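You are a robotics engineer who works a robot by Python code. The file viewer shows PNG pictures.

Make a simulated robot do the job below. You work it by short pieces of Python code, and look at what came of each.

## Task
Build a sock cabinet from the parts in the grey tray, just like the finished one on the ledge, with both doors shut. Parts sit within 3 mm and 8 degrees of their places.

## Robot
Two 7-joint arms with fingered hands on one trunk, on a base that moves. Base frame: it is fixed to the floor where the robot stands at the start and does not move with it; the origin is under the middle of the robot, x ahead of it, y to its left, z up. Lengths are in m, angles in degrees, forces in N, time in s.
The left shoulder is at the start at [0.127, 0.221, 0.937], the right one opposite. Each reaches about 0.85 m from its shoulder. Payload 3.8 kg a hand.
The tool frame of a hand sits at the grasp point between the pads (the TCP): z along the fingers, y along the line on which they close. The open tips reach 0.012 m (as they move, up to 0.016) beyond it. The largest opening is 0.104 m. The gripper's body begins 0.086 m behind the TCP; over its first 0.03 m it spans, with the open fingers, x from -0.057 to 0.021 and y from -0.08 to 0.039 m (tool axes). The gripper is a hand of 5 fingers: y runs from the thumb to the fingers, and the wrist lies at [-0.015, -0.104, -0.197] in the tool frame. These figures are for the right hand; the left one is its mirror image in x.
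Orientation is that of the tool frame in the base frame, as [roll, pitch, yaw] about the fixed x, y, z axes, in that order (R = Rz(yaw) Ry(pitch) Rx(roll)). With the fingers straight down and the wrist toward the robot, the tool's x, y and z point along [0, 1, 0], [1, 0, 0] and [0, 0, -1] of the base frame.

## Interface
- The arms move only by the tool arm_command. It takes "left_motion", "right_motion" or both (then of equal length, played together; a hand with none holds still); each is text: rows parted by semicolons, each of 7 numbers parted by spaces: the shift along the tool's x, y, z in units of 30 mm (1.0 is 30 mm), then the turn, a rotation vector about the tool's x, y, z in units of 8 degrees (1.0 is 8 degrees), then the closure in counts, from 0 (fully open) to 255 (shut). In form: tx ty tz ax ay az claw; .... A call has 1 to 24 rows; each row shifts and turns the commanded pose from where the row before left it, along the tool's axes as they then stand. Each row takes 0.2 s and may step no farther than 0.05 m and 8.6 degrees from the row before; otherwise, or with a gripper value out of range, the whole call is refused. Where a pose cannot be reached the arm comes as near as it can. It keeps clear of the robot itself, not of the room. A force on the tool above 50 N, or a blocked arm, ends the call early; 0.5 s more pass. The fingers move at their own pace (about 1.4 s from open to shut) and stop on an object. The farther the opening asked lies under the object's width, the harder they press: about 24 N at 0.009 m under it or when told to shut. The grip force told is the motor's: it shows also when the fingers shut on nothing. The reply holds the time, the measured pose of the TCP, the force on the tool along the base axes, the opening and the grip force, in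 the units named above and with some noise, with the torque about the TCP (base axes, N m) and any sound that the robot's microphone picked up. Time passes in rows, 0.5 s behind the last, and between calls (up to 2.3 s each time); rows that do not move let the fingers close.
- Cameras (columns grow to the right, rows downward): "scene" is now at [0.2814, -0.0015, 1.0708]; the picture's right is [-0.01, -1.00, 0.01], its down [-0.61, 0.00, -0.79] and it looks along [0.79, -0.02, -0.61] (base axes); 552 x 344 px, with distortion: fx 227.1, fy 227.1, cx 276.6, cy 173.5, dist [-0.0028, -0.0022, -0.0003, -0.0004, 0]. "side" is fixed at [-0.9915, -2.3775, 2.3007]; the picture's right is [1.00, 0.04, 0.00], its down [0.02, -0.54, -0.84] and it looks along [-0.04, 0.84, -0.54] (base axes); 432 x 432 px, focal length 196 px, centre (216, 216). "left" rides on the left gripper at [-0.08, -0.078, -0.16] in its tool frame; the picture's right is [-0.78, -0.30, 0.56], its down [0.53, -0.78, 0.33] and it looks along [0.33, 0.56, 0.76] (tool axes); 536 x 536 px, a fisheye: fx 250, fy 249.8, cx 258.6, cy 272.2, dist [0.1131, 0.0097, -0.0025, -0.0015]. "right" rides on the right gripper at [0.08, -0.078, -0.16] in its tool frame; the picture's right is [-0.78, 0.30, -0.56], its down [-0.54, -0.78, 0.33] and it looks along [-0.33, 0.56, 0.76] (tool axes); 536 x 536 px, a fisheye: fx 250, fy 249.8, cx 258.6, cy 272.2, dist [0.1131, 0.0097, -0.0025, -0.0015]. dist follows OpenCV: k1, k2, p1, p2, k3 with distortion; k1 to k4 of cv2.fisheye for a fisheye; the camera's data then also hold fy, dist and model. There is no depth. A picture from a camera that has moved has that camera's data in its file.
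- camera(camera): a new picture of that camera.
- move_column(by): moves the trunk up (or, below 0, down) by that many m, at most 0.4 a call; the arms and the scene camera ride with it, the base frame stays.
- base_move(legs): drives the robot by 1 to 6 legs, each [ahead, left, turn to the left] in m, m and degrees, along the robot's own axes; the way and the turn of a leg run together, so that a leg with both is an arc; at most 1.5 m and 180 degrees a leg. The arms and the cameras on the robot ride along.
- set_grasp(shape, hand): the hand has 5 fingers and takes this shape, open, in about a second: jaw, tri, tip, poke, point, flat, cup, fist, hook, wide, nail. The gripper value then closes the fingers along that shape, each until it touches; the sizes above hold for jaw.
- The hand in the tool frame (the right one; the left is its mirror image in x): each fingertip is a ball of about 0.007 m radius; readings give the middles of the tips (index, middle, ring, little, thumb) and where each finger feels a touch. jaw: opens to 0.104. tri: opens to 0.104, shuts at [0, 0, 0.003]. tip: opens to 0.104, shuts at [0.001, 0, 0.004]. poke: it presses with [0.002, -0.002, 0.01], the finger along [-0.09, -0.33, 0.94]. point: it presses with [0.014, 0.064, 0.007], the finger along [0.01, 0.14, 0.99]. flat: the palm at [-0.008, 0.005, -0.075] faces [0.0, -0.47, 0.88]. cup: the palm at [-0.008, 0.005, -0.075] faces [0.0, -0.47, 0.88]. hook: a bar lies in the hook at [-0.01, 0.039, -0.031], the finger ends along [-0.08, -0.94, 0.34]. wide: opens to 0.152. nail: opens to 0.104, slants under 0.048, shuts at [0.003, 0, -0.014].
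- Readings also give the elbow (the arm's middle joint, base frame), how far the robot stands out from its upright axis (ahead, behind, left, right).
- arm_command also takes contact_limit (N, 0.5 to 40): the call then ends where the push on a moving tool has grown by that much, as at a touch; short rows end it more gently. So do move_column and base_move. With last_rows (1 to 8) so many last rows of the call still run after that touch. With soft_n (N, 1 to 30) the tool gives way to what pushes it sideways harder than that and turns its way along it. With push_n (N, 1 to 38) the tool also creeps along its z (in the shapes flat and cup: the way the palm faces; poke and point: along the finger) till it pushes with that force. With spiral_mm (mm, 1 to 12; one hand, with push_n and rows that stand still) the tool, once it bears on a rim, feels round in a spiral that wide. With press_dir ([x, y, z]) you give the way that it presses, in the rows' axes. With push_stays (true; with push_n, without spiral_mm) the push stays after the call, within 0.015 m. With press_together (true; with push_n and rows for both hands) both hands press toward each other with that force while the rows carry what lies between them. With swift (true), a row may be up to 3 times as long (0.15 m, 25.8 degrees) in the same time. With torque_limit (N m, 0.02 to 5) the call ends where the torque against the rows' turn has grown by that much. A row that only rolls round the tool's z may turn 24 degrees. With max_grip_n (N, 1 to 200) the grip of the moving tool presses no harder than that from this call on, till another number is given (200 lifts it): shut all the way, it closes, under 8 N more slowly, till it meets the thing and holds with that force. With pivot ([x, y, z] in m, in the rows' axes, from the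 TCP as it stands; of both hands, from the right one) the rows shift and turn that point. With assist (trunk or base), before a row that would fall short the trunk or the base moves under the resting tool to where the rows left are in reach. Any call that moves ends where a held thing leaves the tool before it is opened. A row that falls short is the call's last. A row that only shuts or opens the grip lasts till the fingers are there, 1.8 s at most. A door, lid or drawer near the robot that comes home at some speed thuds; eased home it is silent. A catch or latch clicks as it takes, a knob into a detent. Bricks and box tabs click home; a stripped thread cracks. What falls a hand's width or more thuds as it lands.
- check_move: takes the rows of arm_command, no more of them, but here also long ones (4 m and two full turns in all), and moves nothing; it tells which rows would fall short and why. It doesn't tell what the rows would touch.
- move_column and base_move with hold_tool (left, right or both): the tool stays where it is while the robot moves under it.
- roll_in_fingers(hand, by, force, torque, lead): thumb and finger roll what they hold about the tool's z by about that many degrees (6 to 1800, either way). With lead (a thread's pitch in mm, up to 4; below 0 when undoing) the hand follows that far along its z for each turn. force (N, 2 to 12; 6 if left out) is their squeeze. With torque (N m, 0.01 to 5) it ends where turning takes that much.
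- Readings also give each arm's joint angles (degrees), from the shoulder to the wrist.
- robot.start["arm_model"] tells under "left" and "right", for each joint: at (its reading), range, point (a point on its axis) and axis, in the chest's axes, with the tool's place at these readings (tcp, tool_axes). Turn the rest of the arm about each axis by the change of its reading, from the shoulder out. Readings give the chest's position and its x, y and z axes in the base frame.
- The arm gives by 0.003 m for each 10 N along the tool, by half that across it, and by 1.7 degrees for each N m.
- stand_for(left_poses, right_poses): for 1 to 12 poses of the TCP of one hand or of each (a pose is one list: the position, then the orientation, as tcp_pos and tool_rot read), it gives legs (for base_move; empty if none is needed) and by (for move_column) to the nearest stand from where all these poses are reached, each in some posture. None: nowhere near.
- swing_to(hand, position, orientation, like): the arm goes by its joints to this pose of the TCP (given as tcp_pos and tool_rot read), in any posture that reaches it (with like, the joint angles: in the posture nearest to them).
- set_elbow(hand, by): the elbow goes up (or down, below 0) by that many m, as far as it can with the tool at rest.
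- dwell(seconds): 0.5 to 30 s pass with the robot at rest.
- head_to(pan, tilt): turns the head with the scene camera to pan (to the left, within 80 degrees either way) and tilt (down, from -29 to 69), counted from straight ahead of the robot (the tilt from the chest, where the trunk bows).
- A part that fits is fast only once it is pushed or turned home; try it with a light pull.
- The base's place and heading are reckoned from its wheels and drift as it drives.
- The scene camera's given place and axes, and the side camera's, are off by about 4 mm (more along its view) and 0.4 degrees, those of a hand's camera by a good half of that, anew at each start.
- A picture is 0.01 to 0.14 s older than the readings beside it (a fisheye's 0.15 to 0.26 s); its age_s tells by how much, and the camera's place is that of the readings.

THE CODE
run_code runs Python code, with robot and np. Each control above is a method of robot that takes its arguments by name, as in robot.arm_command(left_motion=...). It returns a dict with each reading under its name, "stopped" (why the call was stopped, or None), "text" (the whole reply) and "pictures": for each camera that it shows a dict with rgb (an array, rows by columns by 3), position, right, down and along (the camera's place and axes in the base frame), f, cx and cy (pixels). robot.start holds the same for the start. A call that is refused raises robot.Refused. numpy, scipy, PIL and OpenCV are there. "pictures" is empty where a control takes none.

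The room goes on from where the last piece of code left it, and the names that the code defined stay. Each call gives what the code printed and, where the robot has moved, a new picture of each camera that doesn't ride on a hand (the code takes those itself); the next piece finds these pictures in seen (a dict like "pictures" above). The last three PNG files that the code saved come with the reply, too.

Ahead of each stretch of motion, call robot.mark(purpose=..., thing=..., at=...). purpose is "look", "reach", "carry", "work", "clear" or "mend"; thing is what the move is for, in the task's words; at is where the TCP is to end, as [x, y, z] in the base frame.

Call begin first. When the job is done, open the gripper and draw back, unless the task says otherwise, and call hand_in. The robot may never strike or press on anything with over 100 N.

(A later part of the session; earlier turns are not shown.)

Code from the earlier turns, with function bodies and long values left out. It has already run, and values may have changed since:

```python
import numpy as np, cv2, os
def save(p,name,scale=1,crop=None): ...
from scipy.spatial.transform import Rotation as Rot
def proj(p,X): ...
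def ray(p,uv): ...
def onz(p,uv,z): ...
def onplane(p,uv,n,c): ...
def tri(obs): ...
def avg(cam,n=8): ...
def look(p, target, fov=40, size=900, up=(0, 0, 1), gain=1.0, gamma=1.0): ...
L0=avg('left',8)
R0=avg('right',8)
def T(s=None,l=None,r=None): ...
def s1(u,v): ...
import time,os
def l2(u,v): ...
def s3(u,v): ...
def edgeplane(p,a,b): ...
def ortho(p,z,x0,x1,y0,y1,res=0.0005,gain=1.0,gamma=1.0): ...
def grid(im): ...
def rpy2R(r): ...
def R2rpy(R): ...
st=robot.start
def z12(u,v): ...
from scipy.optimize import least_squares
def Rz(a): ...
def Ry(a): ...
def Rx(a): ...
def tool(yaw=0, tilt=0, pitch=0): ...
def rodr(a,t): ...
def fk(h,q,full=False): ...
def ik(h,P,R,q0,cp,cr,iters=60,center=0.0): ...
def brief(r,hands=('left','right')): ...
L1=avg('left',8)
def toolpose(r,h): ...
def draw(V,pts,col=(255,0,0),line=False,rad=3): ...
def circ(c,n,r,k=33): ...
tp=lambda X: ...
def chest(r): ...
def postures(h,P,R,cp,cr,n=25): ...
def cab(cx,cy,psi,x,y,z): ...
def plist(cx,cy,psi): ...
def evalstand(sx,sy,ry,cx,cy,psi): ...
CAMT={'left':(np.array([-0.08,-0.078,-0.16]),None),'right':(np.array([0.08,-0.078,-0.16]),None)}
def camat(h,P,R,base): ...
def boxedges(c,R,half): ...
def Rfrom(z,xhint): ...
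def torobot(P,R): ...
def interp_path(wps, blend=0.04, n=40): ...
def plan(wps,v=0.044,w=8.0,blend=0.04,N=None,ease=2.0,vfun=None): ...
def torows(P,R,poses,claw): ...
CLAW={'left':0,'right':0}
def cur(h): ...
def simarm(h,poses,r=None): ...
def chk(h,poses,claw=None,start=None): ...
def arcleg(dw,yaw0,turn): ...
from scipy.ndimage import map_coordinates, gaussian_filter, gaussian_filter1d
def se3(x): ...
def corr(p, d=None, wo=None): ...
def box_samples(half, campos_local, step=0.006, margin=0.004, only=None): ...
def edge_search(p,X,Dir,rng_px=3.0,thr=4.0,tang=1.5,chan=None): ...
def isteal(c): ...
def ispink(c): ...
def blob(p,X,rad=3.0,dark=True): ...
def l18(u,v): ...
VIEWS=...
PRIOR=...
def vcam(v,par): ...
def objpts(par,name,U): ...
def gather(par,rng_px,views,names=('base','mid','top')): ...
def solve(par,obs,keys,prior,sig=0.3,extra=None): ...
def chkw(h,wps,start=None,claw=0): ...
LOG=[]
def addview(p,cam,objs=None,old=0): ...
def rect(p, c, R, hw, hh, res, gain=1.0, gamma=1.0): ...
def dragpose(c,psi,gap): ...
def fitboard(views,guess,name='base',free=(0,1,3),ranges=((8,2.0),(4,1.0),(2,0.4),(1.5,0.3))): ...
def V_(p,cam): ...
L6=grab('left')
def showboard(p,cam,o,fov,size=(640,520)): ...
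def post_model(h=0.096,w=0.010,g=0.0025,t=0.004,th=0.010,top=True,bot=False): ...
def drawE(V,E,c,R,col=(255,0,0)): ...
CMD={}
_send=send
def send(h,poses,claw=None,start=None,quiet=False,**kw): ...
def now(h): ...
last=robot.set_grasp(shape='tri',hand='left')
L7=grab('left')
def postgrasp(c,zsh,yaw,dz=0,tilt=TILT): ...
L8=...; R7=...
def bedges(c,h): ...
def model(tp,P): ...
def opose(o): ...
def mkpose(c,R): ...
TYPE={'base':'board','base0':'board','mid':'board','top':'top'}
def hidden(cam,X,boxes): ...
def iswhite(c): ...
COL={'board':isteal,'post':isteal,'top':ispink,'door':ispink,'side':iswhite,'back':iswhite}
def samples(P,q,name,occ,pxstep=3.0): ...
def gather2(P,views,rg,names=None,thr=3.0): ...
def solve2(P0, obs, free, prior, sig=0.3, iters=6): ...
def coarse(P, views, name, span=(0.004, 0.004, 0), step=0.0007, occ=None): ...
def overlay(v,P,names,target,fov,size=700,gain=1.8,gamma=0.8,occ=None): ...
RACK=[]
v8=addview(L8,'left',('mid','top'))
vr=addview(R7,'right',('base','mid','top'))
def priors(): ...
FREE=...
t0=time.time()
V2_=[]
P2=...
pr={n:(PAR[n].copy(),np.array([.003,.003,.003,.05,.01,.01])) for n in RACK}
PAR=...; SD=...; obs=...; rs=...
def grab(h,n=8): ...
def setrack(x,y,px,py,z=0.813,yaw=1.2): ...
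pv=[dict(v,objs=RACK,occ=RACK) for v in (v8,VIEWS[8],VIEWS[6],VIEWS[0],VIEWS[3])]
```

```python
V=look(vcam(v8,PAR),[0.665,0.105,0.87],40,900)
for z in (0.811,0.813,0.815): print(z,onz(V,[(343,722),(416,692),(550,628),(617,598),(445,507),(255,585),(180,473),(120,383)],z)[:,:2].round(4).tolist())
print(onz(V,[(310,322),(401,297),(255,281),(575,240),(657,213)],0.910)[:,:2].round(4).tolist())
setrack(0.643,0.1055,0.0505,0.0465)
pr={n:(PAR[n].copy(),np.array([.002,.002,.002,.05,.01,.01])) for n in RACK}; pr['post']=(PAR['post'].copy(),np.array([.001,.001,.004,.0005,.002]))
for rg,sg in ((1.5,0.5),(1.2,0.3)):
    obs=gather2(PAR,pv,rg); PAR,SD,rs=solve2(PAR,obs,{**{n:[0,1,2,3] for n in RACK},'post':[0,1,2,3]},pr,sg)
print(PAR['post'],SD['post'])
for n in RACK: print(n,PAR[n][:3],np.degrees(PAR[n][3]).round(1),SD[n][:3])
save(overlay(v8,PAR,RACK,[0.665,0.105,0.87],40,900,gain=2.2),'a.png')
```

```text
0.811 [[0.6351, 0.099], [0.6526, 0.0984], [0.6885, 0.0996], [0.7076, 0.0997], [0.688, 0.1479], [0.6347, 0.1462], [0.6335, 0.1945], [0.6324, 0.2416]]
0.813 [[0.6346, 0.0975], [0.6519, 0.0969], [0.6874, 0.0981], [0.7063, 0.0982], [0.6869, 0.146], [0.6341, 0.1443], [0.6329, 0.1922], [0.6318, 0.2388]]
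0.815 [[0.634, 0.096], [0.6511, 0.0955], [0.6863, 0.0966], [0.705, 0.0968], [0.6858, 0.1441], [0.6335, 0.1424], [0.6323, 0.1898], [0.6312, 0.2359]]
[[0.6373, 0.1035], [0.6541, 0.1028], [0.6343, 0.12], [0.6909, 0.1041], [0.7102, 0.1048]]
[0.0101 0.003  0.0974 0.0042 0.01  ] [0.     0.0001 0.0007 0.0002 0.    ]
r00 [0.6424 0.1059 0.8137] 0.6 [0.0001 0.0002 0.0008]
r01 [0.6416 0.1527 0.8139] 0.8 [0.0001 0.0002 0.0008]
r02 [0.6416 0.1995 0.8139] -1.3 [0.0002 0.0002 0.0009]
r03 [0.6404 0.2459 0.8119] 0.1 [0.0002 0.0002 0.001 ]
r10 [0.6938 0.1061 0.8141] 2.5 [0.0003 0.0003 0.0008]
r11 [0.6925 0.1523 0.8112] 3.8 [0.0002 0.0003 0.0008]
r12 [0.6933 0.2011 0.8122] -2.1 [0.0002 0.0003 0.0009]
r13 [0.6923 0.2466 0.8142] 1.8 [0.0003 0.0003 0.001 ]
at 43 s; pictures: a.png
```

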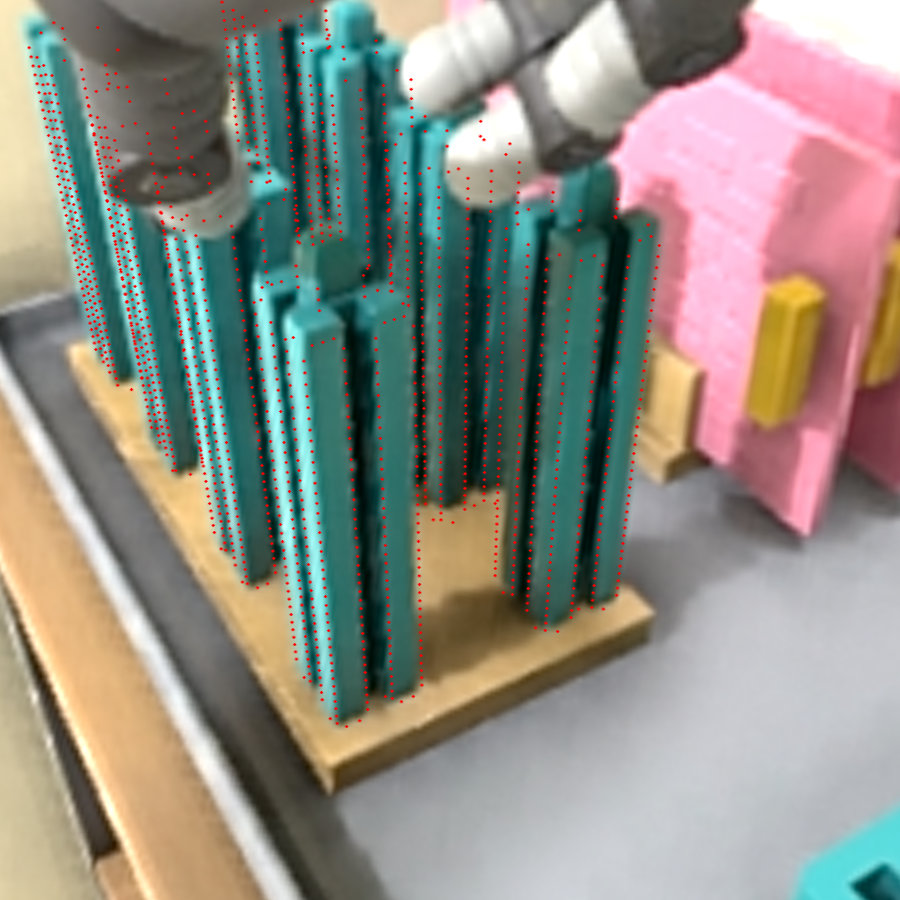

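```python
PAR['post']=np.array([0.009,0.003,0.100,0.004,0.010])
setrack(0.6432,0.1063,0.052,0.0473,z=0.8135)
pr={n:(PAR[n].copy(),np.array([.002,.002,.0015,.04,.01,.01])) for n in RACK}; pr['post']=(PAR['post'].copy(),np.array([.001,.001,.004,.0005,.002]))
for rg,sg in ((2,0.8),(1.5,0.5),(1.5,0.4),(1.2,0.3)):
    obs=gather2(PAR,pv,rg); PAR,SD,rs=solve2(PAR,obs,{**{n:[0,1,2,3] for n in RACK},'post':[0,1,2,3]},pr,sg)
print(PAR['post'],SD['post'])
for n in RACK: print(n,PAR[n][:3],np.degrees(PAR[n][3]).round(1),SD[n][:3])
save(np.hstack([overlay(v8,PAR,RACK,[0.665,0.105,0.87],40,800,gain=2.2),overlay(VIEWS[8],PAR,RACK,[0.67,0.13,0.87],22,800,gain=1.8)]),'a.png')
```

```text
[0.009  0.0035 0.0992 0.004  0.01  ] [0.     0.     0.0006 0.0002 0.    ]
r00 [0.6444 0.1077 0.8128] 1.6 [0.0001 0.0002 0.0007]
r01 [0.643  0.1546 0.8127] 1.7 [0.0001 0.0002 0.0007]
r02 [0.642  0.2025 0.8133] 4.1 [0.0001 0.0002 0.0008]
r03 [0.6398 0.2479 0.813 ] 1.1 [0.0001 0.0002 0.0008]
r10 [0.6951 0.1072 0.8141] -1.5 [0.0002 0.0003 0.0007]
r11 [0.6938 0.1546 0.8146] 2.1 [0.0002 0.0002 0.0008]
r12 [0.6925 0.2017 0.8138] 1.7 [0.0002 0.0003 0.0008]
r13 [0.6924 0.248  0.8135] 2.5 [0.0003 0.0003 0.0015]
at 43 s; pictures: a.png
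```

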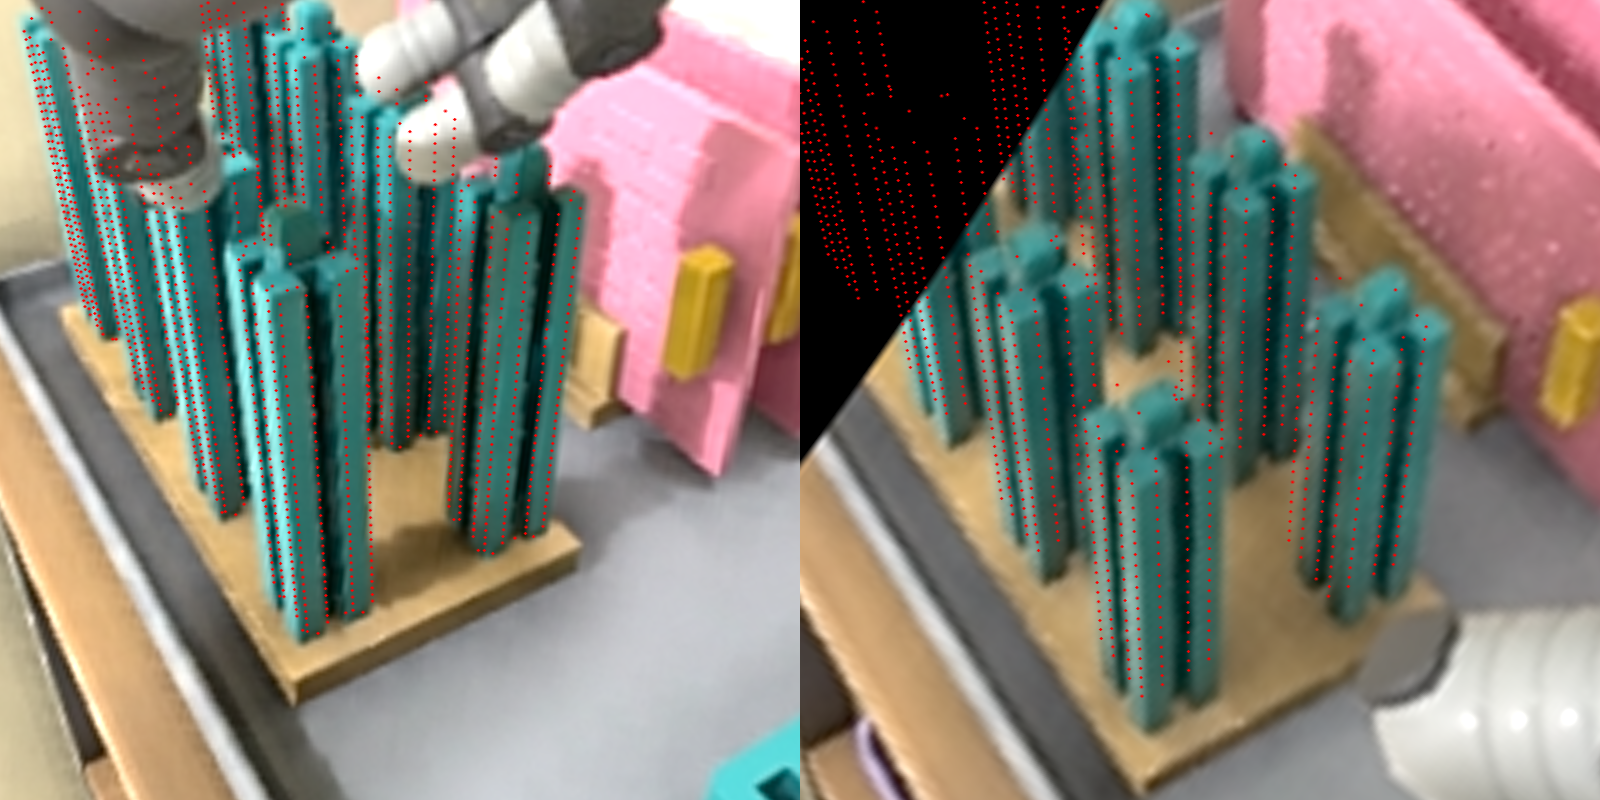

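```python
HIST={'left':[],'right':[]}
def send(h,poses,claw=None,start=None,quiet=False,**kw):
    st_=start or now(h)
    r=_send(h,poses,claw,st_,quiet,**kw)
    if r['stopped'] or 'push_n' in kw or 'soft_n' in kw or 'short' in r['text']:
        CMD[h]=cur(h); HIST[h]=[(CMD[h],cur(h))]
    else:
        CMD[h]=poses[-1]
        if np.linalg.norm(r[h+'_ft_force'])<3: HIST[h].append((CMD[h],cur(h))); retrack(h)
    return r
def retrack(h):
    H=HIST[h][-14:]; c0=CMD[h][0]; A=[];b=[]
    for (pc,rc),(pm,rm) in H:
        d=pc-c0; S=np.array([[0,d[2],-d[1]],[-d[2],0,d[0]],[d[1],-d[0],0]])
        A.append(np.hstack([np.eye(3),S])/0.001); b.append((pm-pc)/0.001)
        A.append(np.hstack([np.zeros((3,3)),np.eye(3)])/0.005); b.append(Rot.from_matrix(rm@rc.T).as_rotvec()/0.005)
    x=np.linalg.lstsq(np.vstack(A),np.concatenate(b),rcond=None)[0]; Rd=Rot.from_rotvec(x[3:]).as_matrix()
    f=lambda T:(c0+x[:3]+Rd@(T[0]-c0),Rd@T[1])
    HIST[h]=[(f(c),m) for c,m in H]; CMD[h]=f(CMD[h])
HIST['left']=[((np.array([0.715,-0.39,0.90]),tool(-3,5,-4)),L7['tool']),(CMD['left'],cur('left'))]; retrack('left'); print(CMD['left'][0],cur('left')[0])
setrack(0.6442,0.1075,0.0512,0.047,z=0.8135,yaw=1.4)
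TILT=43
def postgrasp(n,dz=0,tilt=None):
    o=PAR[n]; R=tool(1.4,tilt or TILT); return np.array([o[0],o[1],o[2]+0.1-0.012+dz])-R@np.array([0,0,0.003]),R
Pg,Rg=postgrasp('r10')
robot.mark(purpose='reach',thing='post 1',at=Pg.tolist())
pp=plan([now('left'),postgrasp('r10',0.045),(Pg,Rg)],v=0.022,w=4,blend=0.012)
send('left',pp); print(last['left_fingertips'])
Lg=grab('left'); vg=dict(p=Lg,cam='left',old=0,objs=RACK)
def refit(views,names,free=(0,1,3),sd=(.002,.002,.001,.03,.01,.01),rgs=((2,0.8),(1.5,0.5),(1.2,0.3)),P=None,show=True):
    global PAR
    P=P or PAR; pr={n:(P[n].copy(),np.array(sd)) for n in names}
    for rg,sg in rgs:
        obs=gather2(P,views,rg,names); P,SD,rs=solve2(P,obs,{n:list(free) for n in names},pr,sg)
    if show:
        for n in names: print(n,P[n][:3],np.degrees(P[n][3:]).round(2),'moved mm',((P[n][:3]-pr[n][0][:3])*1000).round(1),'sd',(SD[n][:3]*1000).round(2),[(len(e),round(float(np.median(np.abs(e))),2)) for o,e in zip(obs,rs) if o[1]==n])
    return P
Pq=refit([vg],['r10','r00'])
im=overlay(vg,Pq,RACK,[0.685,0.107,0.875],42,800,gain=2.2)
save(im,'a.png')
P,R=cur('left'); print('tips rel post',((np.array(last['left_fingertips'])[[0,1,4]]@R.T+P-Pq['r10'][:3])*1000).round(1))
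```

```text
[0.6444 0.1016 0.9409] [0.6439 0.102  0.9405]
t=44.9 stopped=None
L pos [0.6957, 0.1072, 0.9079] rot [179.8, -43.5, 91.6] F [0.0, 0.0, -0.1] T [-0.01, -0.01, 0.0] w 0.0317 gf 0.1 q [-0.3, 112.2, -46.9, 124.3, 16.0, -64.0, 81.3] elbow [0.4459, 0.106, 1.3301]
left joints allow a turn about the tool's z of: [60.0, -60.0]
stops so far: 1
  err mm [0.3 0.5 4.2] deg [ 0.5  -0.13  0.06]
[[-0.0089, 0.0219, 0.0033], [0.009, 0.0231, 0.0039], [0.0253, -0.0074, -0.0543], [0.0362, -0.0084, -0.0613], [-0.0004, -0.0238, 0.0029]]
r10 [0.6955 0.1093 0.8135] [2.42 0.   0.  ] moved mm [0.1 0.6 0. ] sd [0.42 1.15 0.  ] [(103, 0.2)]
r00 [0.644  0.1066 0.8135] [1.67 0.   0.  ] moved mm [-0.2 -0.9  0. ] sd [0.07 0.52 0.  ] [(173, 0.37)]
tips rel post [[ 22.2  -5.7  85.9]
 [ 23.    7.7  97.8]
 [-23.6  -1.   92. ]]
at 45 s; pictures: scene, side, a.png
```

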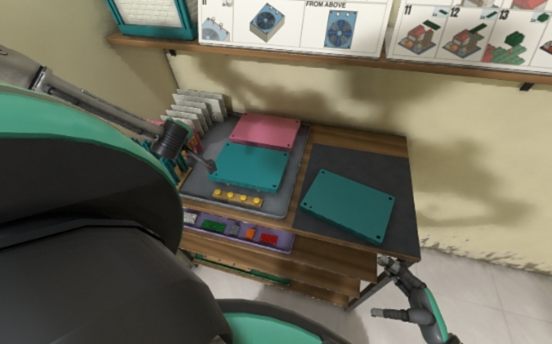

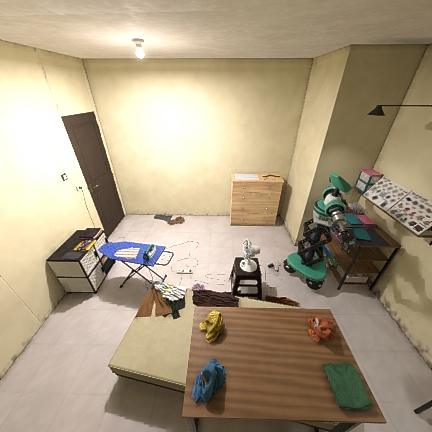

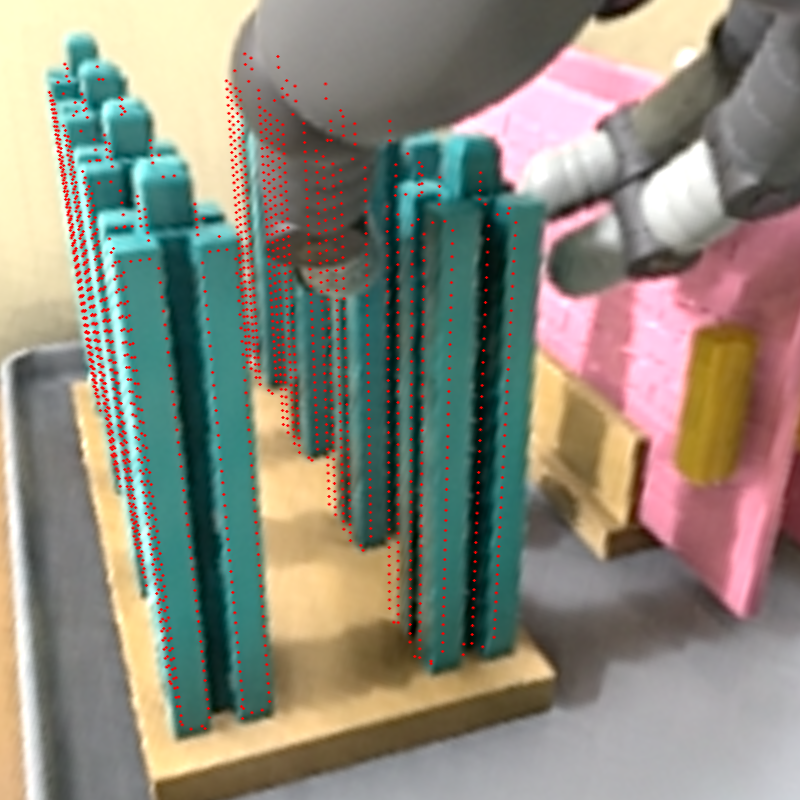

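```python
def rawtool(h):
    p=robot.camera(camera=h)['pictures'][h]; M=Rot.from_matrix(np.stack([p['right'],p['down'],p['along']],1)).as_matrix()
    R=M@Rot.from_matrix(CAMT[h][1]).as_matrix().T; return p['position']-R@CAMT[h][0],R
Pr,Rr=rawtool('left'); P,R=cur('left'); print('picture-derived',Pr,'reading',P,np.degrees(Rot.from_matrix(Rr@R.T).as_rotvec()))
Rr8=Rot.from_matrix(np.stack([L8['right'],L8['down'],L8['along']],1)).as_matrix()@CAMT['left'][1].T; print('L8',L8['position']-Rr8@CAMT['left'][0],L8['tool'][0])
for r in LOG:
    cp,cr=chest(r); Pf,Rf=fk('left',r['left_joint angles']); print(r['time_s'],r['chest position'],np.round(r['chest axes'][0],4),r['robot x, y, heading'],((cr@Pf+cp-r['left_tcp_pos'])*1000).round(1))
r=robot.check_move(left_motion='0 0 0 0 0 0 177'); print(r); print((np.array(last['left_fingertips'])@R.T+P).round(4)); print('cmd',CMD['left'][0])
```

```text
picture-derived [0.6958 0.1088 0.9085] reading [0.6957 0.1072 0.9079] [ 0.0576 -0.0929 -0.016 ]
L8 [0.6421 0.102  0.9425] [0.6439 0.102  0.9405]
29.7 [0.2164, -0.3425, 1.2399] [ 0.9401 -0.336  -0.0575] [0.2264, -0.3423, -19.7] [-1.5 -0.2  0.2]
31.3 [0.2164, -0.3425, 1.2399] [ 0.9401 -0.336  -0.0576] [0.2264, -0.3423, -19.7] [-1.9 -0.  -1.2]
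33.6 [0.2167, -0.3427, 1.2401] [ 0.9401 -0.336  -0.0578] [0.2264, -0.3423, -19.7] [-2.4  0.7  0.6]
36.5 [0.2167, -0.3427, 1.24] [ 0.9401 -0.336  -0.0578] [0.2264, -0.3423, -19.7] [-0.5  0.1  0.4]
38.4 [0.2164, -0.3425, 1.24] [ 0.9401 -0.3361 -0.0575] [0.2264, -0.3423, -19.7] [-0.5  0.   1.8]
42.7 [0.2178, -0.3425, 1.2401] [ 0.9401 -0.3361 -0.0572] [0.2264, -0.3423, -19.7] [-0.3 -0.3  1.4]
44.9 [0.2177, -0.3425, 1.2401] [ 0.9401 -0.3361 -0.0571] [0.2264, -0.3423, -19.7] [-0.4  0.6 -1.1]
{'stopped': None, 'text': 'every row is in reach\nleft fingertips at the last pose, as now bent (base frame): [[0.719, 0.103, 0.898], [0.718, 0.117, 0.911], [0.689, 0.087, 0.964], [0.688, 0.09, 0.977], [0.671, 0.108, 0.905]]', 'every row is in reach': '', 'left fingertips at the last pose, as now bent (base frame)': [[0.719, 0.103, 0.898], [0.718, 0.117, 0.911], [0.689, 0.087, 0.964], [0.688, 0.09, 0.977], [0.671, 0.108, 0.905]], 'pictures': {}}
[[0.7177 0.1036 0.8994]
 [0.7185 0.117  0.9113]
 [0.6886 0.088  0.9647]
 [0.6875 0.091  0.9773]
 [0.6719 0.1083 0.9055]]
cmd [0.6955 0.1069 0.9058]
at 45 s; pictures: scene, side
```

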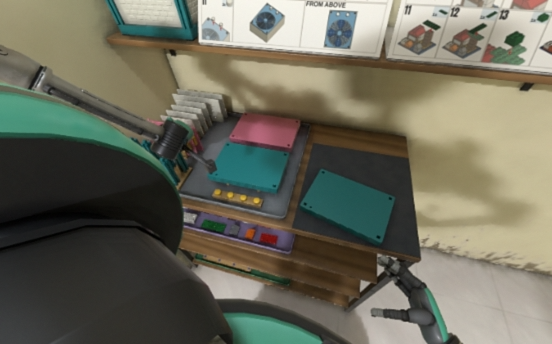

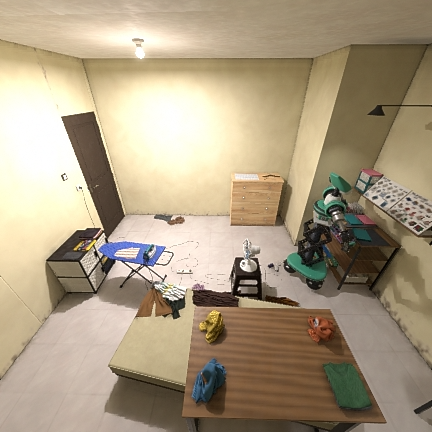

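```python
def getcmd(h):
    key=h+' fingertips at the last pose, as now bent (base frame)'; tl=np.array(last[h+'_fingertips']); A=[];B=[]
    for s in ([0.0003,0.0003,0.0003],[0.2,0,0],[-0.2004,0,0],[0,0.2003,0],[0,-0.2,0],[0,0,-0.2002]):
        r=robot.check_move(**{h+'_motion':'%.5f %.5f %.5f 0 0 0 %d'%(*(np.array(s)/0.03),CLAW[h])}); A.append(tl+np.array(s)); B.append(np.array(r[key]))
    A=np.vstack(A);B=np.vstack(B); R=Rot.align_vectors(B-B.mean(0),A-A.mean(0))[0].as_matrix(); P=B.mean(0)-R@A.mean(0)
    return (P,R),float(np.abs(A@R.T+P-B).max())
t0=time.time(); c,e=getcmd('left'); print(c[0],R2rpy(c[1]),e,time.time()-t0)
vg=addview(Lg,'left',('r00','r10','r11')); vg['occ']=RACK
for v in VIEWS:
    if v['cam']=='left': PRIOR['v%d'%v['id']]=np.array([.0009]*3+[.0015]*3)
PAR['post']=np.array([0.009,0.0035,0.101,0.004,0.010])
for n in ('r00','r10','r11'): PAR[n]=coarse(PAR,[vg],n,(0.004,0.003,0.002),0.0005,occ=RACK); print(n,PAR[n][:3])
w8=dict(v8,objs=('r00','r10','r11','r01','mid','top'))
pr=priors(); pr.update({n:(PAR[n].copy(),np.array([.003,.003,.002,.04,.015,.015])) for n in RACK}); pr['post']=(PAR['post'].copy(),np.array([.001,.001,.004,.0005,.002]))
fr={**{n:None for n in ('r00','r10','r11','r01')},'post':[0,1,2,3],'v%d'%vg['id']:None}
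for rg,sg in ((2.5,1.0),(2,0.6),(1.5,0.4),(1.2,0.3)):
    obs=gather2(PAR,[vg,w8],rg); PAR,SD,rs=solve2(PAR,obs,fr,pr,sg)
print(PAR['post'],SD['post'],PAR['v%d'%vg['id']])
for n in ('r00','r10','r11','r01'): print(n,PAR[n][:3],np.degrees(PAR[n][3:]).round(1),SD[n][:3])
save(np.hstack([overlay(vg,PAR,RACK,[0.675,0.107,0.872],42,800,gain=2.2),overlay(v8,PAR,RACK,[0.665,0.105,0.87],40,800,gain=2.2)]),'a.png')
```

```text
[0.6957 0.1067 0.9073] [179.7651 -43.348   91.4612] 0.0012150257098338946 1.0066099166870117
r00 [0.6437 0.1045 0.8145]
r10 [0.6994 0.1078 0.8145]
r11 [0.6982 0.1547 0.8155]
[0.0099 0.0026 0.1006 0.004  0.01  ] [0.0001 0.     0.0008 0.0002 0.    ] [-0.0001 -0.0001 -0.0007  0.0004 -0.      0.0002]
r00 [0.6442 0.1091 0.8132] [-3.   0.1  0.1] [0.0004 0.0009 0.0009]
r10 [0.7008 0.1096 0.8137] [-6.1 -0.3  0.5] [0.0007 0.001  0.001 ]
r11 [0.6957 0.1488 0.8163] [ 2.1  0.4 -0.2] [0.0007 0.0013 0.001 ]
r01 [0.6433 0.1527 0.8128] [3.1 0.2 0.1] [0.0007 0.0022 0.0014]
at 45 s; pictures: scene, side, a.png
```

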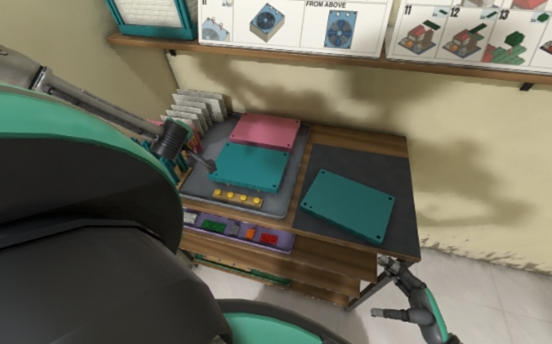

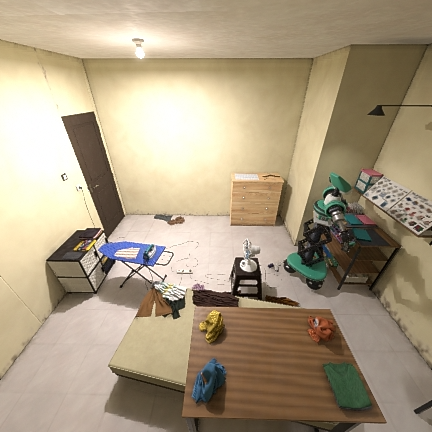

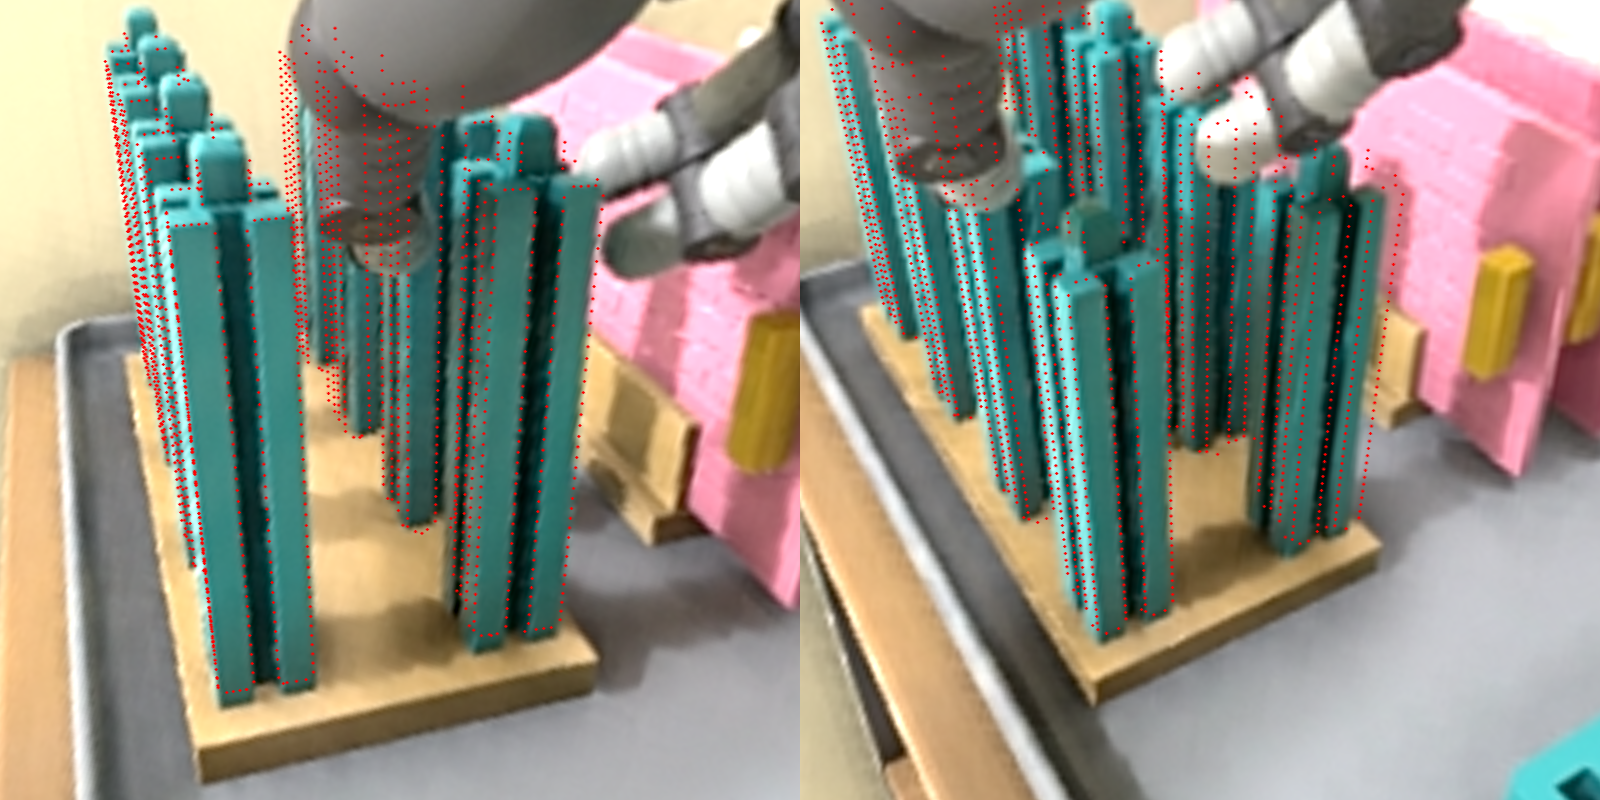

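```python
PAR['v%d'%vg['id']]=np.zeros(6); q=vcam(vg,PAR)
def ticks(im,step=50):
    im=im.copy()
    for k in range(0,im.shape[1],step): cv2.line(im,(k,0),(k,6),(255,255,0),1); cv2.putText(im,str(k),(k+1,16),0,0.33,(255,255,0))
    for k in range(step,im.shape[0],step): cv2.line(im,(0,k),(6,k),(255,255,0),1); cv2.putText(im,str(k),(7,k+4),0,0.33,(255,255,0))
    return im
ZV=[look(q,t,11,500,gain=2.2,gamma=0.8) for t in ([0.644,0.105,0.914],[0.697,0.105,0.914],[0.644,0.102,0.818],[0.697,0.102,0.818])]
save(np.vstack([np.hstack([ticks(ZV[0]['rgb']),ticks(ZV[1]['rgb'])]),np.hstack([ticks(ZV[2]['rgb']),ticks(ZV[3]['rgb'])])]),'a.png')
```

```text
at 45 s; pictures: a.png
```

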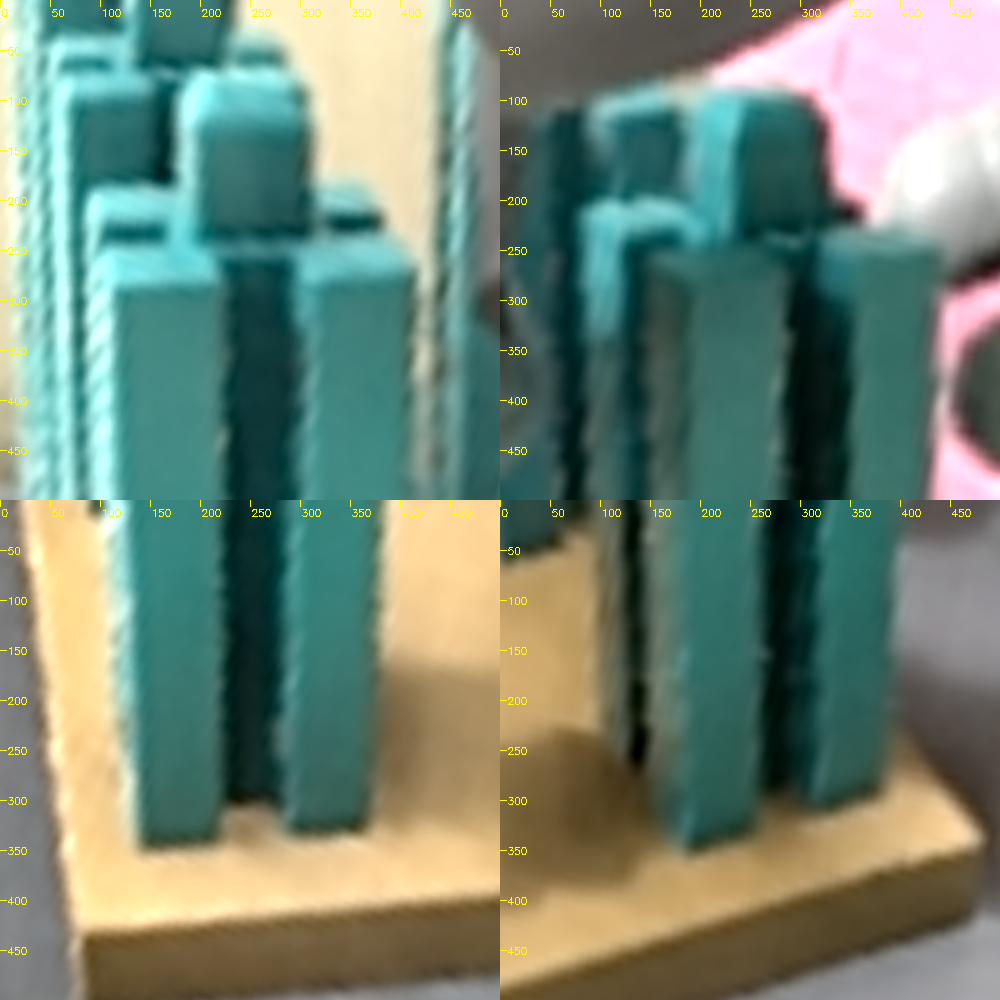

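```python
V8v=look(vcam(v8,PAR),[0.665,0.105,0.87],40,900)
CL=[(0,ZV[0],(113,288),(-1,-1,1,0)),(0,ZV[0],(220,283),(-1,-1,1,1)),(0,ZV[0],(312,279),(1,-1,1,1)),(0,ZV[0],(415,272),(1,-1,1,0)),
(0,ZV[2],(140,350),(-1,-1,0,0)),(0,ZV[2],(220,345),(-1,-1,0,1)),(0,ZV[2],(288,337),(1,-1,0,1)),(0,ZV[2],(368,331),(1,-1,0,0)),
(1,ZV[1],(190,268),(-1,-1,1,0)),(1,ZV[1],(283,260),(-1,-1,1,1)),(1,ZV[1],(357,254),(1,-1,1,1)),(1,ZV[1],(437,248),(1,-1,1,0)),(1,ZV[1],(84,212),(-1,1,1,0)),
(1,ZV[3],(185,357),(-1,-1,0,0)),(1,ZV[3],(255,340),(-1,-1,0,1)),(1,ZV[3],(308,320),(1,-1,0,1)),(1,ZV[3],(380,300),(1,-1,0,0)),
(0,V8v,(343,722),(-1,-1,0,0)),(0,V8v,(416,692),(1,-1,0,0)),(0,V8v,(310,322),(-1,-1,1,0)),(0,V8v,(401,297),(1,-1,1,0)),(0,V8v,(255,281),(-1,1,1,0)),
(1,V8v,(550,628),(-1,-1,0,0)),(1,V8v,(617,598),(1,-1,0,0)),(1,V8v,(575,240),(-1,-1,1,0)),(1,V8v,(657,213),(1,-1,1,0))]
def rr(x):
    w,g,h,z,yaw=x[:5]; out=[]
    for k,V,uv,(sx,sy,top,lip) in CL:
        X=np.array([x[5+2*k],x[6+2*k],z])+rodr([0,0,1],yaw)@np.array([sx*(g if lip else w),sy*w,h*top])
        if V is V8v: X=X+x[9:12]
        out+=list((proj(V,X)[0]-uv)/V['f']*250/0.4)
    return np.r_[out,x[9:12]/0.0015,(yaw-0.024)/0.01]
s=least_squares(rr,[.009,.003,.1,.813,.024,.644,.107,.696,.108,0,0,0],x_scale=.001); print(s.x,np.sqrt(np.diag(np.linalg.inv(s.jac.T@s.jac)))); print(s.fun.round(1))
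```

```text
[ 0.0092  0.0028  0.0989  0.8183  0.0287  0.6429  0.0992  0.6954  0.1002 -0.0014  0.0046 -0.0014] [0.0002 0.0001 0.002  0.0031 0.0072 0.0004 0.0034 0.0015 0.0034 0.001  0.0005 0.0011]
[ 1.2 -1.3 -0.1 -1.2 -0.8 -1.2 -1.7 -0.6  1.6  1.4  0.8  0.8  0.6  1.1 -0.5  0.7 -0.1  2.6 -1.8  1.7 -1.8  0.7 -1.5 -0.5  1.2 -0.2  1.3 -0.4  0.5 -1.4  1.8 -0.9 -0.
 -1.  -1.5  1.4  0.3 -1.7 -2.8  2.9  2.6 -1.   0.4 -2.9 -0.6  0.1 -1.4 -0.4  1.3  0.7  1.8  0.8 -1.   3.1 -0.9  0.5]
at 45 s; pictures: none, as the robot has not moved
```

```python
def cast(cam,Dw,objs):
    # first hit of rays: object index, distance, local point
    N=len(Dw); best=np.full(N,np.inf); oi=np.full(N,-1); loc=np.zeros((N,3)); face=np.zeros(N,int)
    for k,(c,R,B) in enumerate(objs):
        o=R.T@(cam-c); d=Dw@R; d=np.where(np.abs(d)<1e-9,1e-9,d)
        for b in B:
            lo=(b[:3]-b[3:]-o)/d; hi=(b[:3]+b[3:]-o)/d; mn=np.minimum(lo,hi); t0=mn.max(1); t1=np.maximum(lo,hi).min(1)
            h=(t0<t1)&(t0>0)&(t0<best); best[h]=t0[h]; oi[h]=k; loc[h]=o+d[h]*t0[h,None]; face[h]=mn.argmax(1)[h]
    return oi,best,loc,face
def classness(tp,im):
    s=im.sum(-1)+12
    if tp in('board','post'): return (0.5*(im[...,1]+im[...,2])-im[...,0])/s*300
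    if tp in('top','door'): return (im[...,0]+0.6*im[...,2]-1.6*im[...,1])/s*300
    return None
def profiles(img,uv,t,n,s,tang=1.5):
    prof=0
    for o in np.linspace(-tang,tang,5):
        G=(uv[:,None,:]+s[None,:,None]*n[:,None,:]+o*t[:,None,:]).astype(np.float32)
        prof=prof+cv2.remap(img,G[...,0],G[...,1],cv2.INTER_CUBIC).reshape(len(uv),len(s),-1)/5
    return prof
CLS={'board':0,'post':0,'top':1,'door':1,'side':2,'back':2}
def edge_info(P,v,name,names=None):
    q=vcam(v,P); occ=list(dict.fromkeys(list(v.get('occ',v.get('objs',names)))+[name])); ei,tt,X,D=samples(P,q,name,occ)
    if len(ei)<3: return None
    uv=proj(q,X); t=proj(q,X+D*0.001)-uv; t/=np.linalg.norm(t,axis=1,keepdims=True)+1e-12; n=np.stack([-t[:,1],t[:,0]],1)
    objs=[(*opose(P[k]),model(TYPE[k],P)[0]) for k in occ]; me=occ.index(name); tp=TYPE[name]
    cls=np.array([CLS[TYPE[k]] for k in occ]+[-1]); A=cast(q['position'],ray(q,uv-1.0*n),objs); B=cast(q['position'],ray(q,uv+1.0*n),objs)
    ma,mb=cls[A[0]]==CLS[tp],cls[B[0]]==CLS[tp]
    kind=np.zeros(len(uv),int); sign=np.zeros(len(uv))   # 1: colour outline, 2: dark side known, 0: any
    k=ma!=mb; kind[k]=1; sign[k]=np.where(mb[k],1,-1)
    if tp=='post':
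        w=P['post'][0]; gr=lambda H:(H[0]==me)&(np.abs(H[2][:,:2]).max(1)<w-0.0002)&(H[3]<2)&(H[2][:,2]>0)&(H[2][:,2]<P['post'][2])
        ga,gb=gr(A),gr(B); k=(ga!=gb)&(kind==0); kind[k]=2; sign[k]=np.where(ga[k],1,-1)
    if tp in('board','top'):
        k=(ei>=8)&(kind==0); c,R=opose(P[name]); Xl=(X-c)@R; hc=np.sign(Xl)*np.array([P['hole'][0],P['hole'][1],P['half'][2]])
        kind[k]=2; sign[k]=np.sign(((uv-proj(q,hc@R.T+c))*n).sum(1))[k]
    H,W=q['rgb'].shape[:2]; ok=(uv[:,0]>5)&(uv[:,0]<W-6)&(uv[:,1]>5)&(uv[:,1]<H-6)
    if q.get('model')=='fisheye': ok&=np.hypot(uv[:,0]-q['cx'],uv[:,1]-q['cy'])<305
    if 'mask' in v:
        iu=np.clip(uv.round().astype(int),0,[W-1,H-1]); ok&=~v['mask'][iu[:,1],iu[:,0]]
    return q,ei[ok],tt[ok],X[ok],uv[ok],t[ok],n[ok],kind[ok],sign[ok]
def gather2(P,views,rg,names=None,thr=3.0):
    obs=[]
    for v in views:
        for name in (names or v['objs']):
            if name in v.get('skip',()): continue
            I=edge_info(P,v,name,names)
            if I is None or len(I[1])<3: continue
            q,ei,tt,X,uv,t,n,kind,sign=I; tp=TYPE[name]; s=np.arange(-rg-1.5,rg+1.51,0.25)
            prof=profiles(np.asarray(q['rgb'],np.float32),uv,t,n,s); dp=gaussian_filter1d(prof,2.0,axis=1,order=1)*4; g=np.linalg.norm(dp,axis=2)
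            cn=classness(tp,np.maximum(prof,0)); sc=g.copy()
            if cn is not None:
                dc=gaussian_filter1d(cn,3.0,axis=1,order=1)*4*sign[:,None]; sc=np.where(kind[:,None]==1,np.where(dc>3,np.sqrt(g*np.abs(dc)),0),sc)
            else: sc=np.where((kind[:,None]==1)&(dp[...,2]*sign[:,None]<0)&v.get('bright',False),0,sc)
            sc=np.where((kind[:,None]==2)&(dp.sum(2)*sign[:,None]<0),0,sc)
            rgs=np.where(kind==0,min(rg,1.5),rg)[:,None]
            pk=np.zeros_like(g,bool); pk[:,1:-1]=(g[:,1:-1]>=g[:,:-2])&(g[:,1:-1]>g[:,2:])
            gi=sc*pk*(np.abs(s)[None]<=rgs)*np.exp(-0.5*(s[None]/rgs)**2)
            k=np.clip(gi.argmax(1),1,len(s)-2); i=np.arange(len(uv)); a,b,c=g[i,k-1],g[i,k],g[i,k+1]; off=s[k]+0.125*(a-c)/np.minimum(a-2*b+c,-1e-9)
            c1,c2=prof[i,np.clip(k-6,0,len(s)-1)],prof[i,np.clip(k+6,0,len(s)-1)]; f=COL[tp]
            ok=(gi.max(1)>0)&(b>thr)&np.where(kind==1,np.where(sign>0,f(c2),f(c1)),f(c1)|f(c2))
            if rg>2.6 and (kind>0).sum()>20: ok&=kind>0
            if ok.sum()>2: obs.append((v,name,ei[ok],tt[ok],(uv+off[:,None]*n)[ok],n[ok],np.minimum(b[ok]/12,1)**0.5))
    return obs
PAR['post']=np.array([0.0092,0.0028,0.100,0.004,0.010]); setrack(0.6435,0.104,0.052,0.047,z=0.8155,yaw=1.4)
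for vv in (vg,dict(v8,objs=RACK)):
    Pq=refit([vv],['r00','r10'],free=(0,1,2),sd=(.005,.005,.005,.03,.01,.01),rgs=((5,2),(4,1.2),(2.5,0.6),(1.5,0.4),(1.2,0.3)))
    if vv is vg: Pg_=Pq
save(np.hstack([overlay(vg,Pg_,['r00','r10'],[0.675,0.107,0.872],42,800,gain=1.6),overlay(v8,Pq,['r00','r10'],[0.665,0.105,0.87],40,800,gain=1.6)]),'a.png')
```

```text
r00 [0.6433 0.0986 0.8171] [1.4 0.  0. ] moved mm [-0.2 -5.4  1.6] sd [0.09 0.81 0.34] [(204, 0.38)]
r10 [0.6929 0.0942 0.8189] [1.4 0.  0. ] moved mm [ -2.6 -11.1   3.4] sd [0.35 0.81 0.39] [(189, 0.29)]
r00 [0.6385 0.0976 0.8193] [1.4 0.  0. ] moved mm [-5.  -6.4  3.8] sd [0.38 0.96 0.72] [(178, 0.15)]
r10 [0.6894 0.0994 0.8186] [1.4 0.  0. ] moved mm [-6.1 -5.9  3.1] sd [0.88 1.15 0.9 ] [(136, 0.31)]
at 45 s; pictures: a.png
```

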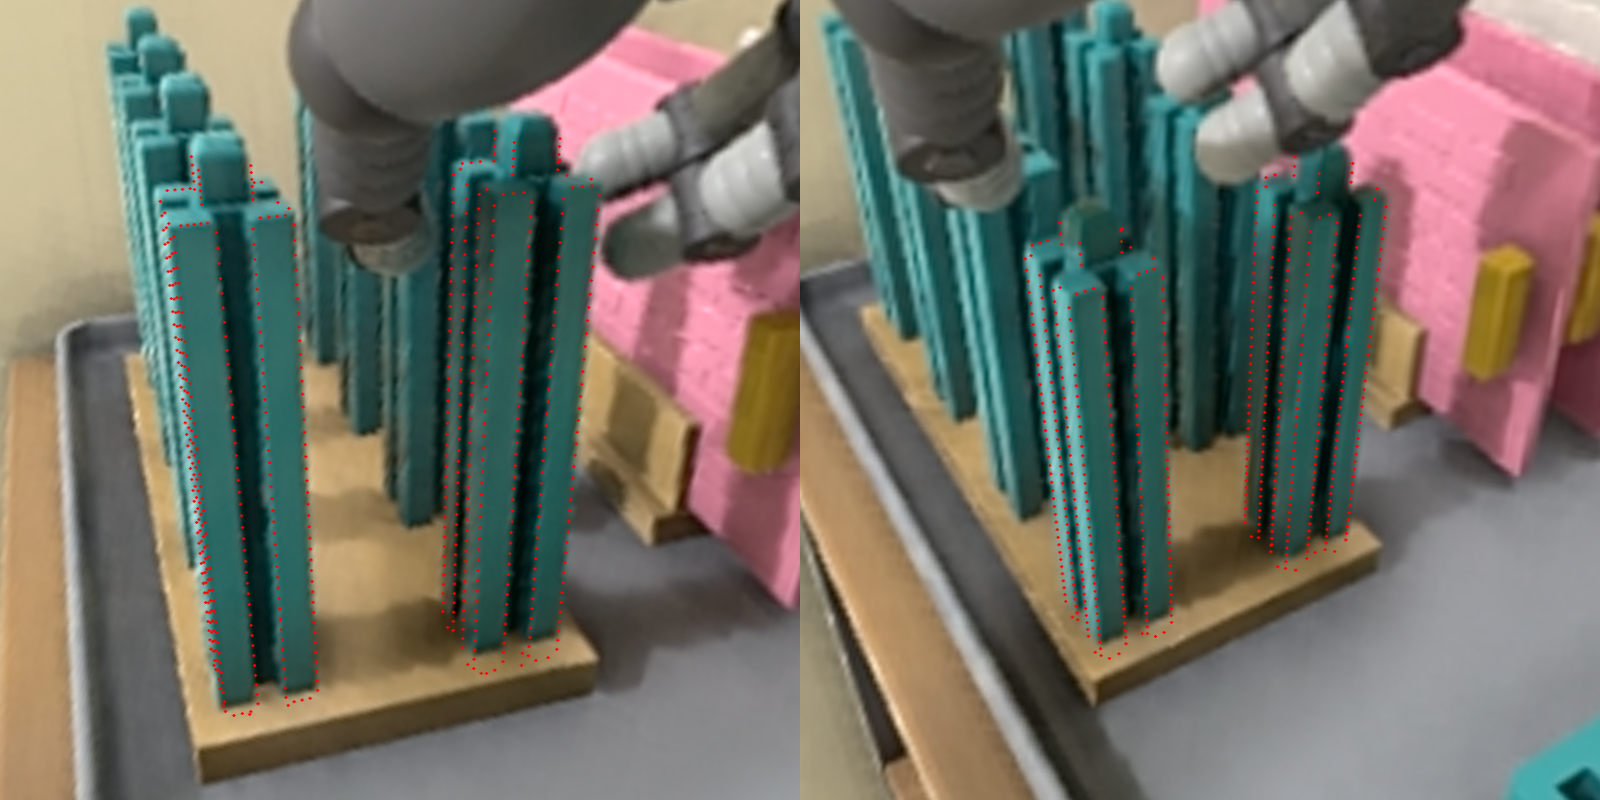

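```python
def samples(P,q,name,occ,pxstep=3.0):
    B,E=model(TYPE[name],P); c,R=opose(P[name]); ei=[];tt=[]
    UV=proj(q,(E@R.T+c).reshape(-1,3)).reshape(-1,2,2); Ls=np.linalg.norm(UV[:,1]-UV[:,0],axis=1)
    for i,Lp in enumerate(Ls):
        if Lp<3.2: continue
        n=int(min(max((Lp-3)/pxstep,4),30)); m=min(2.2/Lp,0.45); t=np.linspace(m,1-m,n); ei+=[i]*n; tt+=list(t)
    ei=np.array(ei,int); tt=np.array(tt)
    if len(ei)==0: return ei,tt,np.zeros((0,3)),np.zeros((0,3))
    X=(E[ei,0]+(E[ei,1]-E[ei,0])*tt[:,None])@R.T+c; D=(E[ei,1]-E[ei,0])@R.T; D/=np.linalg.norm(D,axis=1,keepdims=True)
    boxes=[(*opose(P[n]),model(TYPE[n],P)[0]) for n in set(list(occ)+[name])]
    ok=~hidden(q['position'],X,boxes)&((X-q['position'])@q['along']>0.02)
    return ei[ok],tt[ok],X[ok],D[ok]
for vv in (vg,dict(v8,objs=RACK)):
    PAR['post']=np.array([0.0098,0.003,0.100,0.004,0.010]); setrack(0.6435,0.104,0.052,0.047,z=0.8155,yaw=1.4); Pq=PAR
    pr={n:(PAR[n].copy(),np.array([.005,.005,.005,.02,.01,.01])) for n in RACK}
    for rg,sg in ((5,2),(4,1.2),(3,0.8),(2.5,0.6),(1.5,0.4),(1.2,0.3)):
        obs=gather2(Pq,[vv],rg,['r00','r10']); Pq,SD,rs=solve2(Pq,obs,{'r00':[0,1,2,3,4,5],'r10':[0,1,2,3,4,5],'post':[0,1]},pr,sg)
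    print(Pq['post'],Pq['r00'],Pq['r10'],SD['r10'],[round(float(np.median(np.abs(e))),2) for e in rs])
    if vv is vg: Pg_=Pq
save(np.hstack([overlay(vg,Pg_,['r00','r10'],[0.675,0.107,0.872],42,800,gain=1.6),overlay(v8,Pq,['r00','r10'],[0.665,0.105,0.87],40,800,gain=1.6)]),'a.png')
```

```text
[0.01   0.0026 0.1    0.004  0.01  ] [0.6433 0.1055 0.8156 0.0268 0.0097 0.0013] [0.6975 0.1058 0.815  0.0298 0.0005 0.0056] [0.0007 0.0016 0.0006 0.0085 0.0081 0.0041] [0.2, 0.15]
[0.0097 0.0025 0.1    0.004  0.01  ] [0.6415 0.105  0.8147 0.0286 0.0043 0.0006] [0.6945 0.1064 0.814  0.0237 0.0007 0.0026] [0.0019 0.0025 0.0017 0.012  0.0074 0.0061] [0.11, 0.19]
at 45 s; pictures: a.png
```

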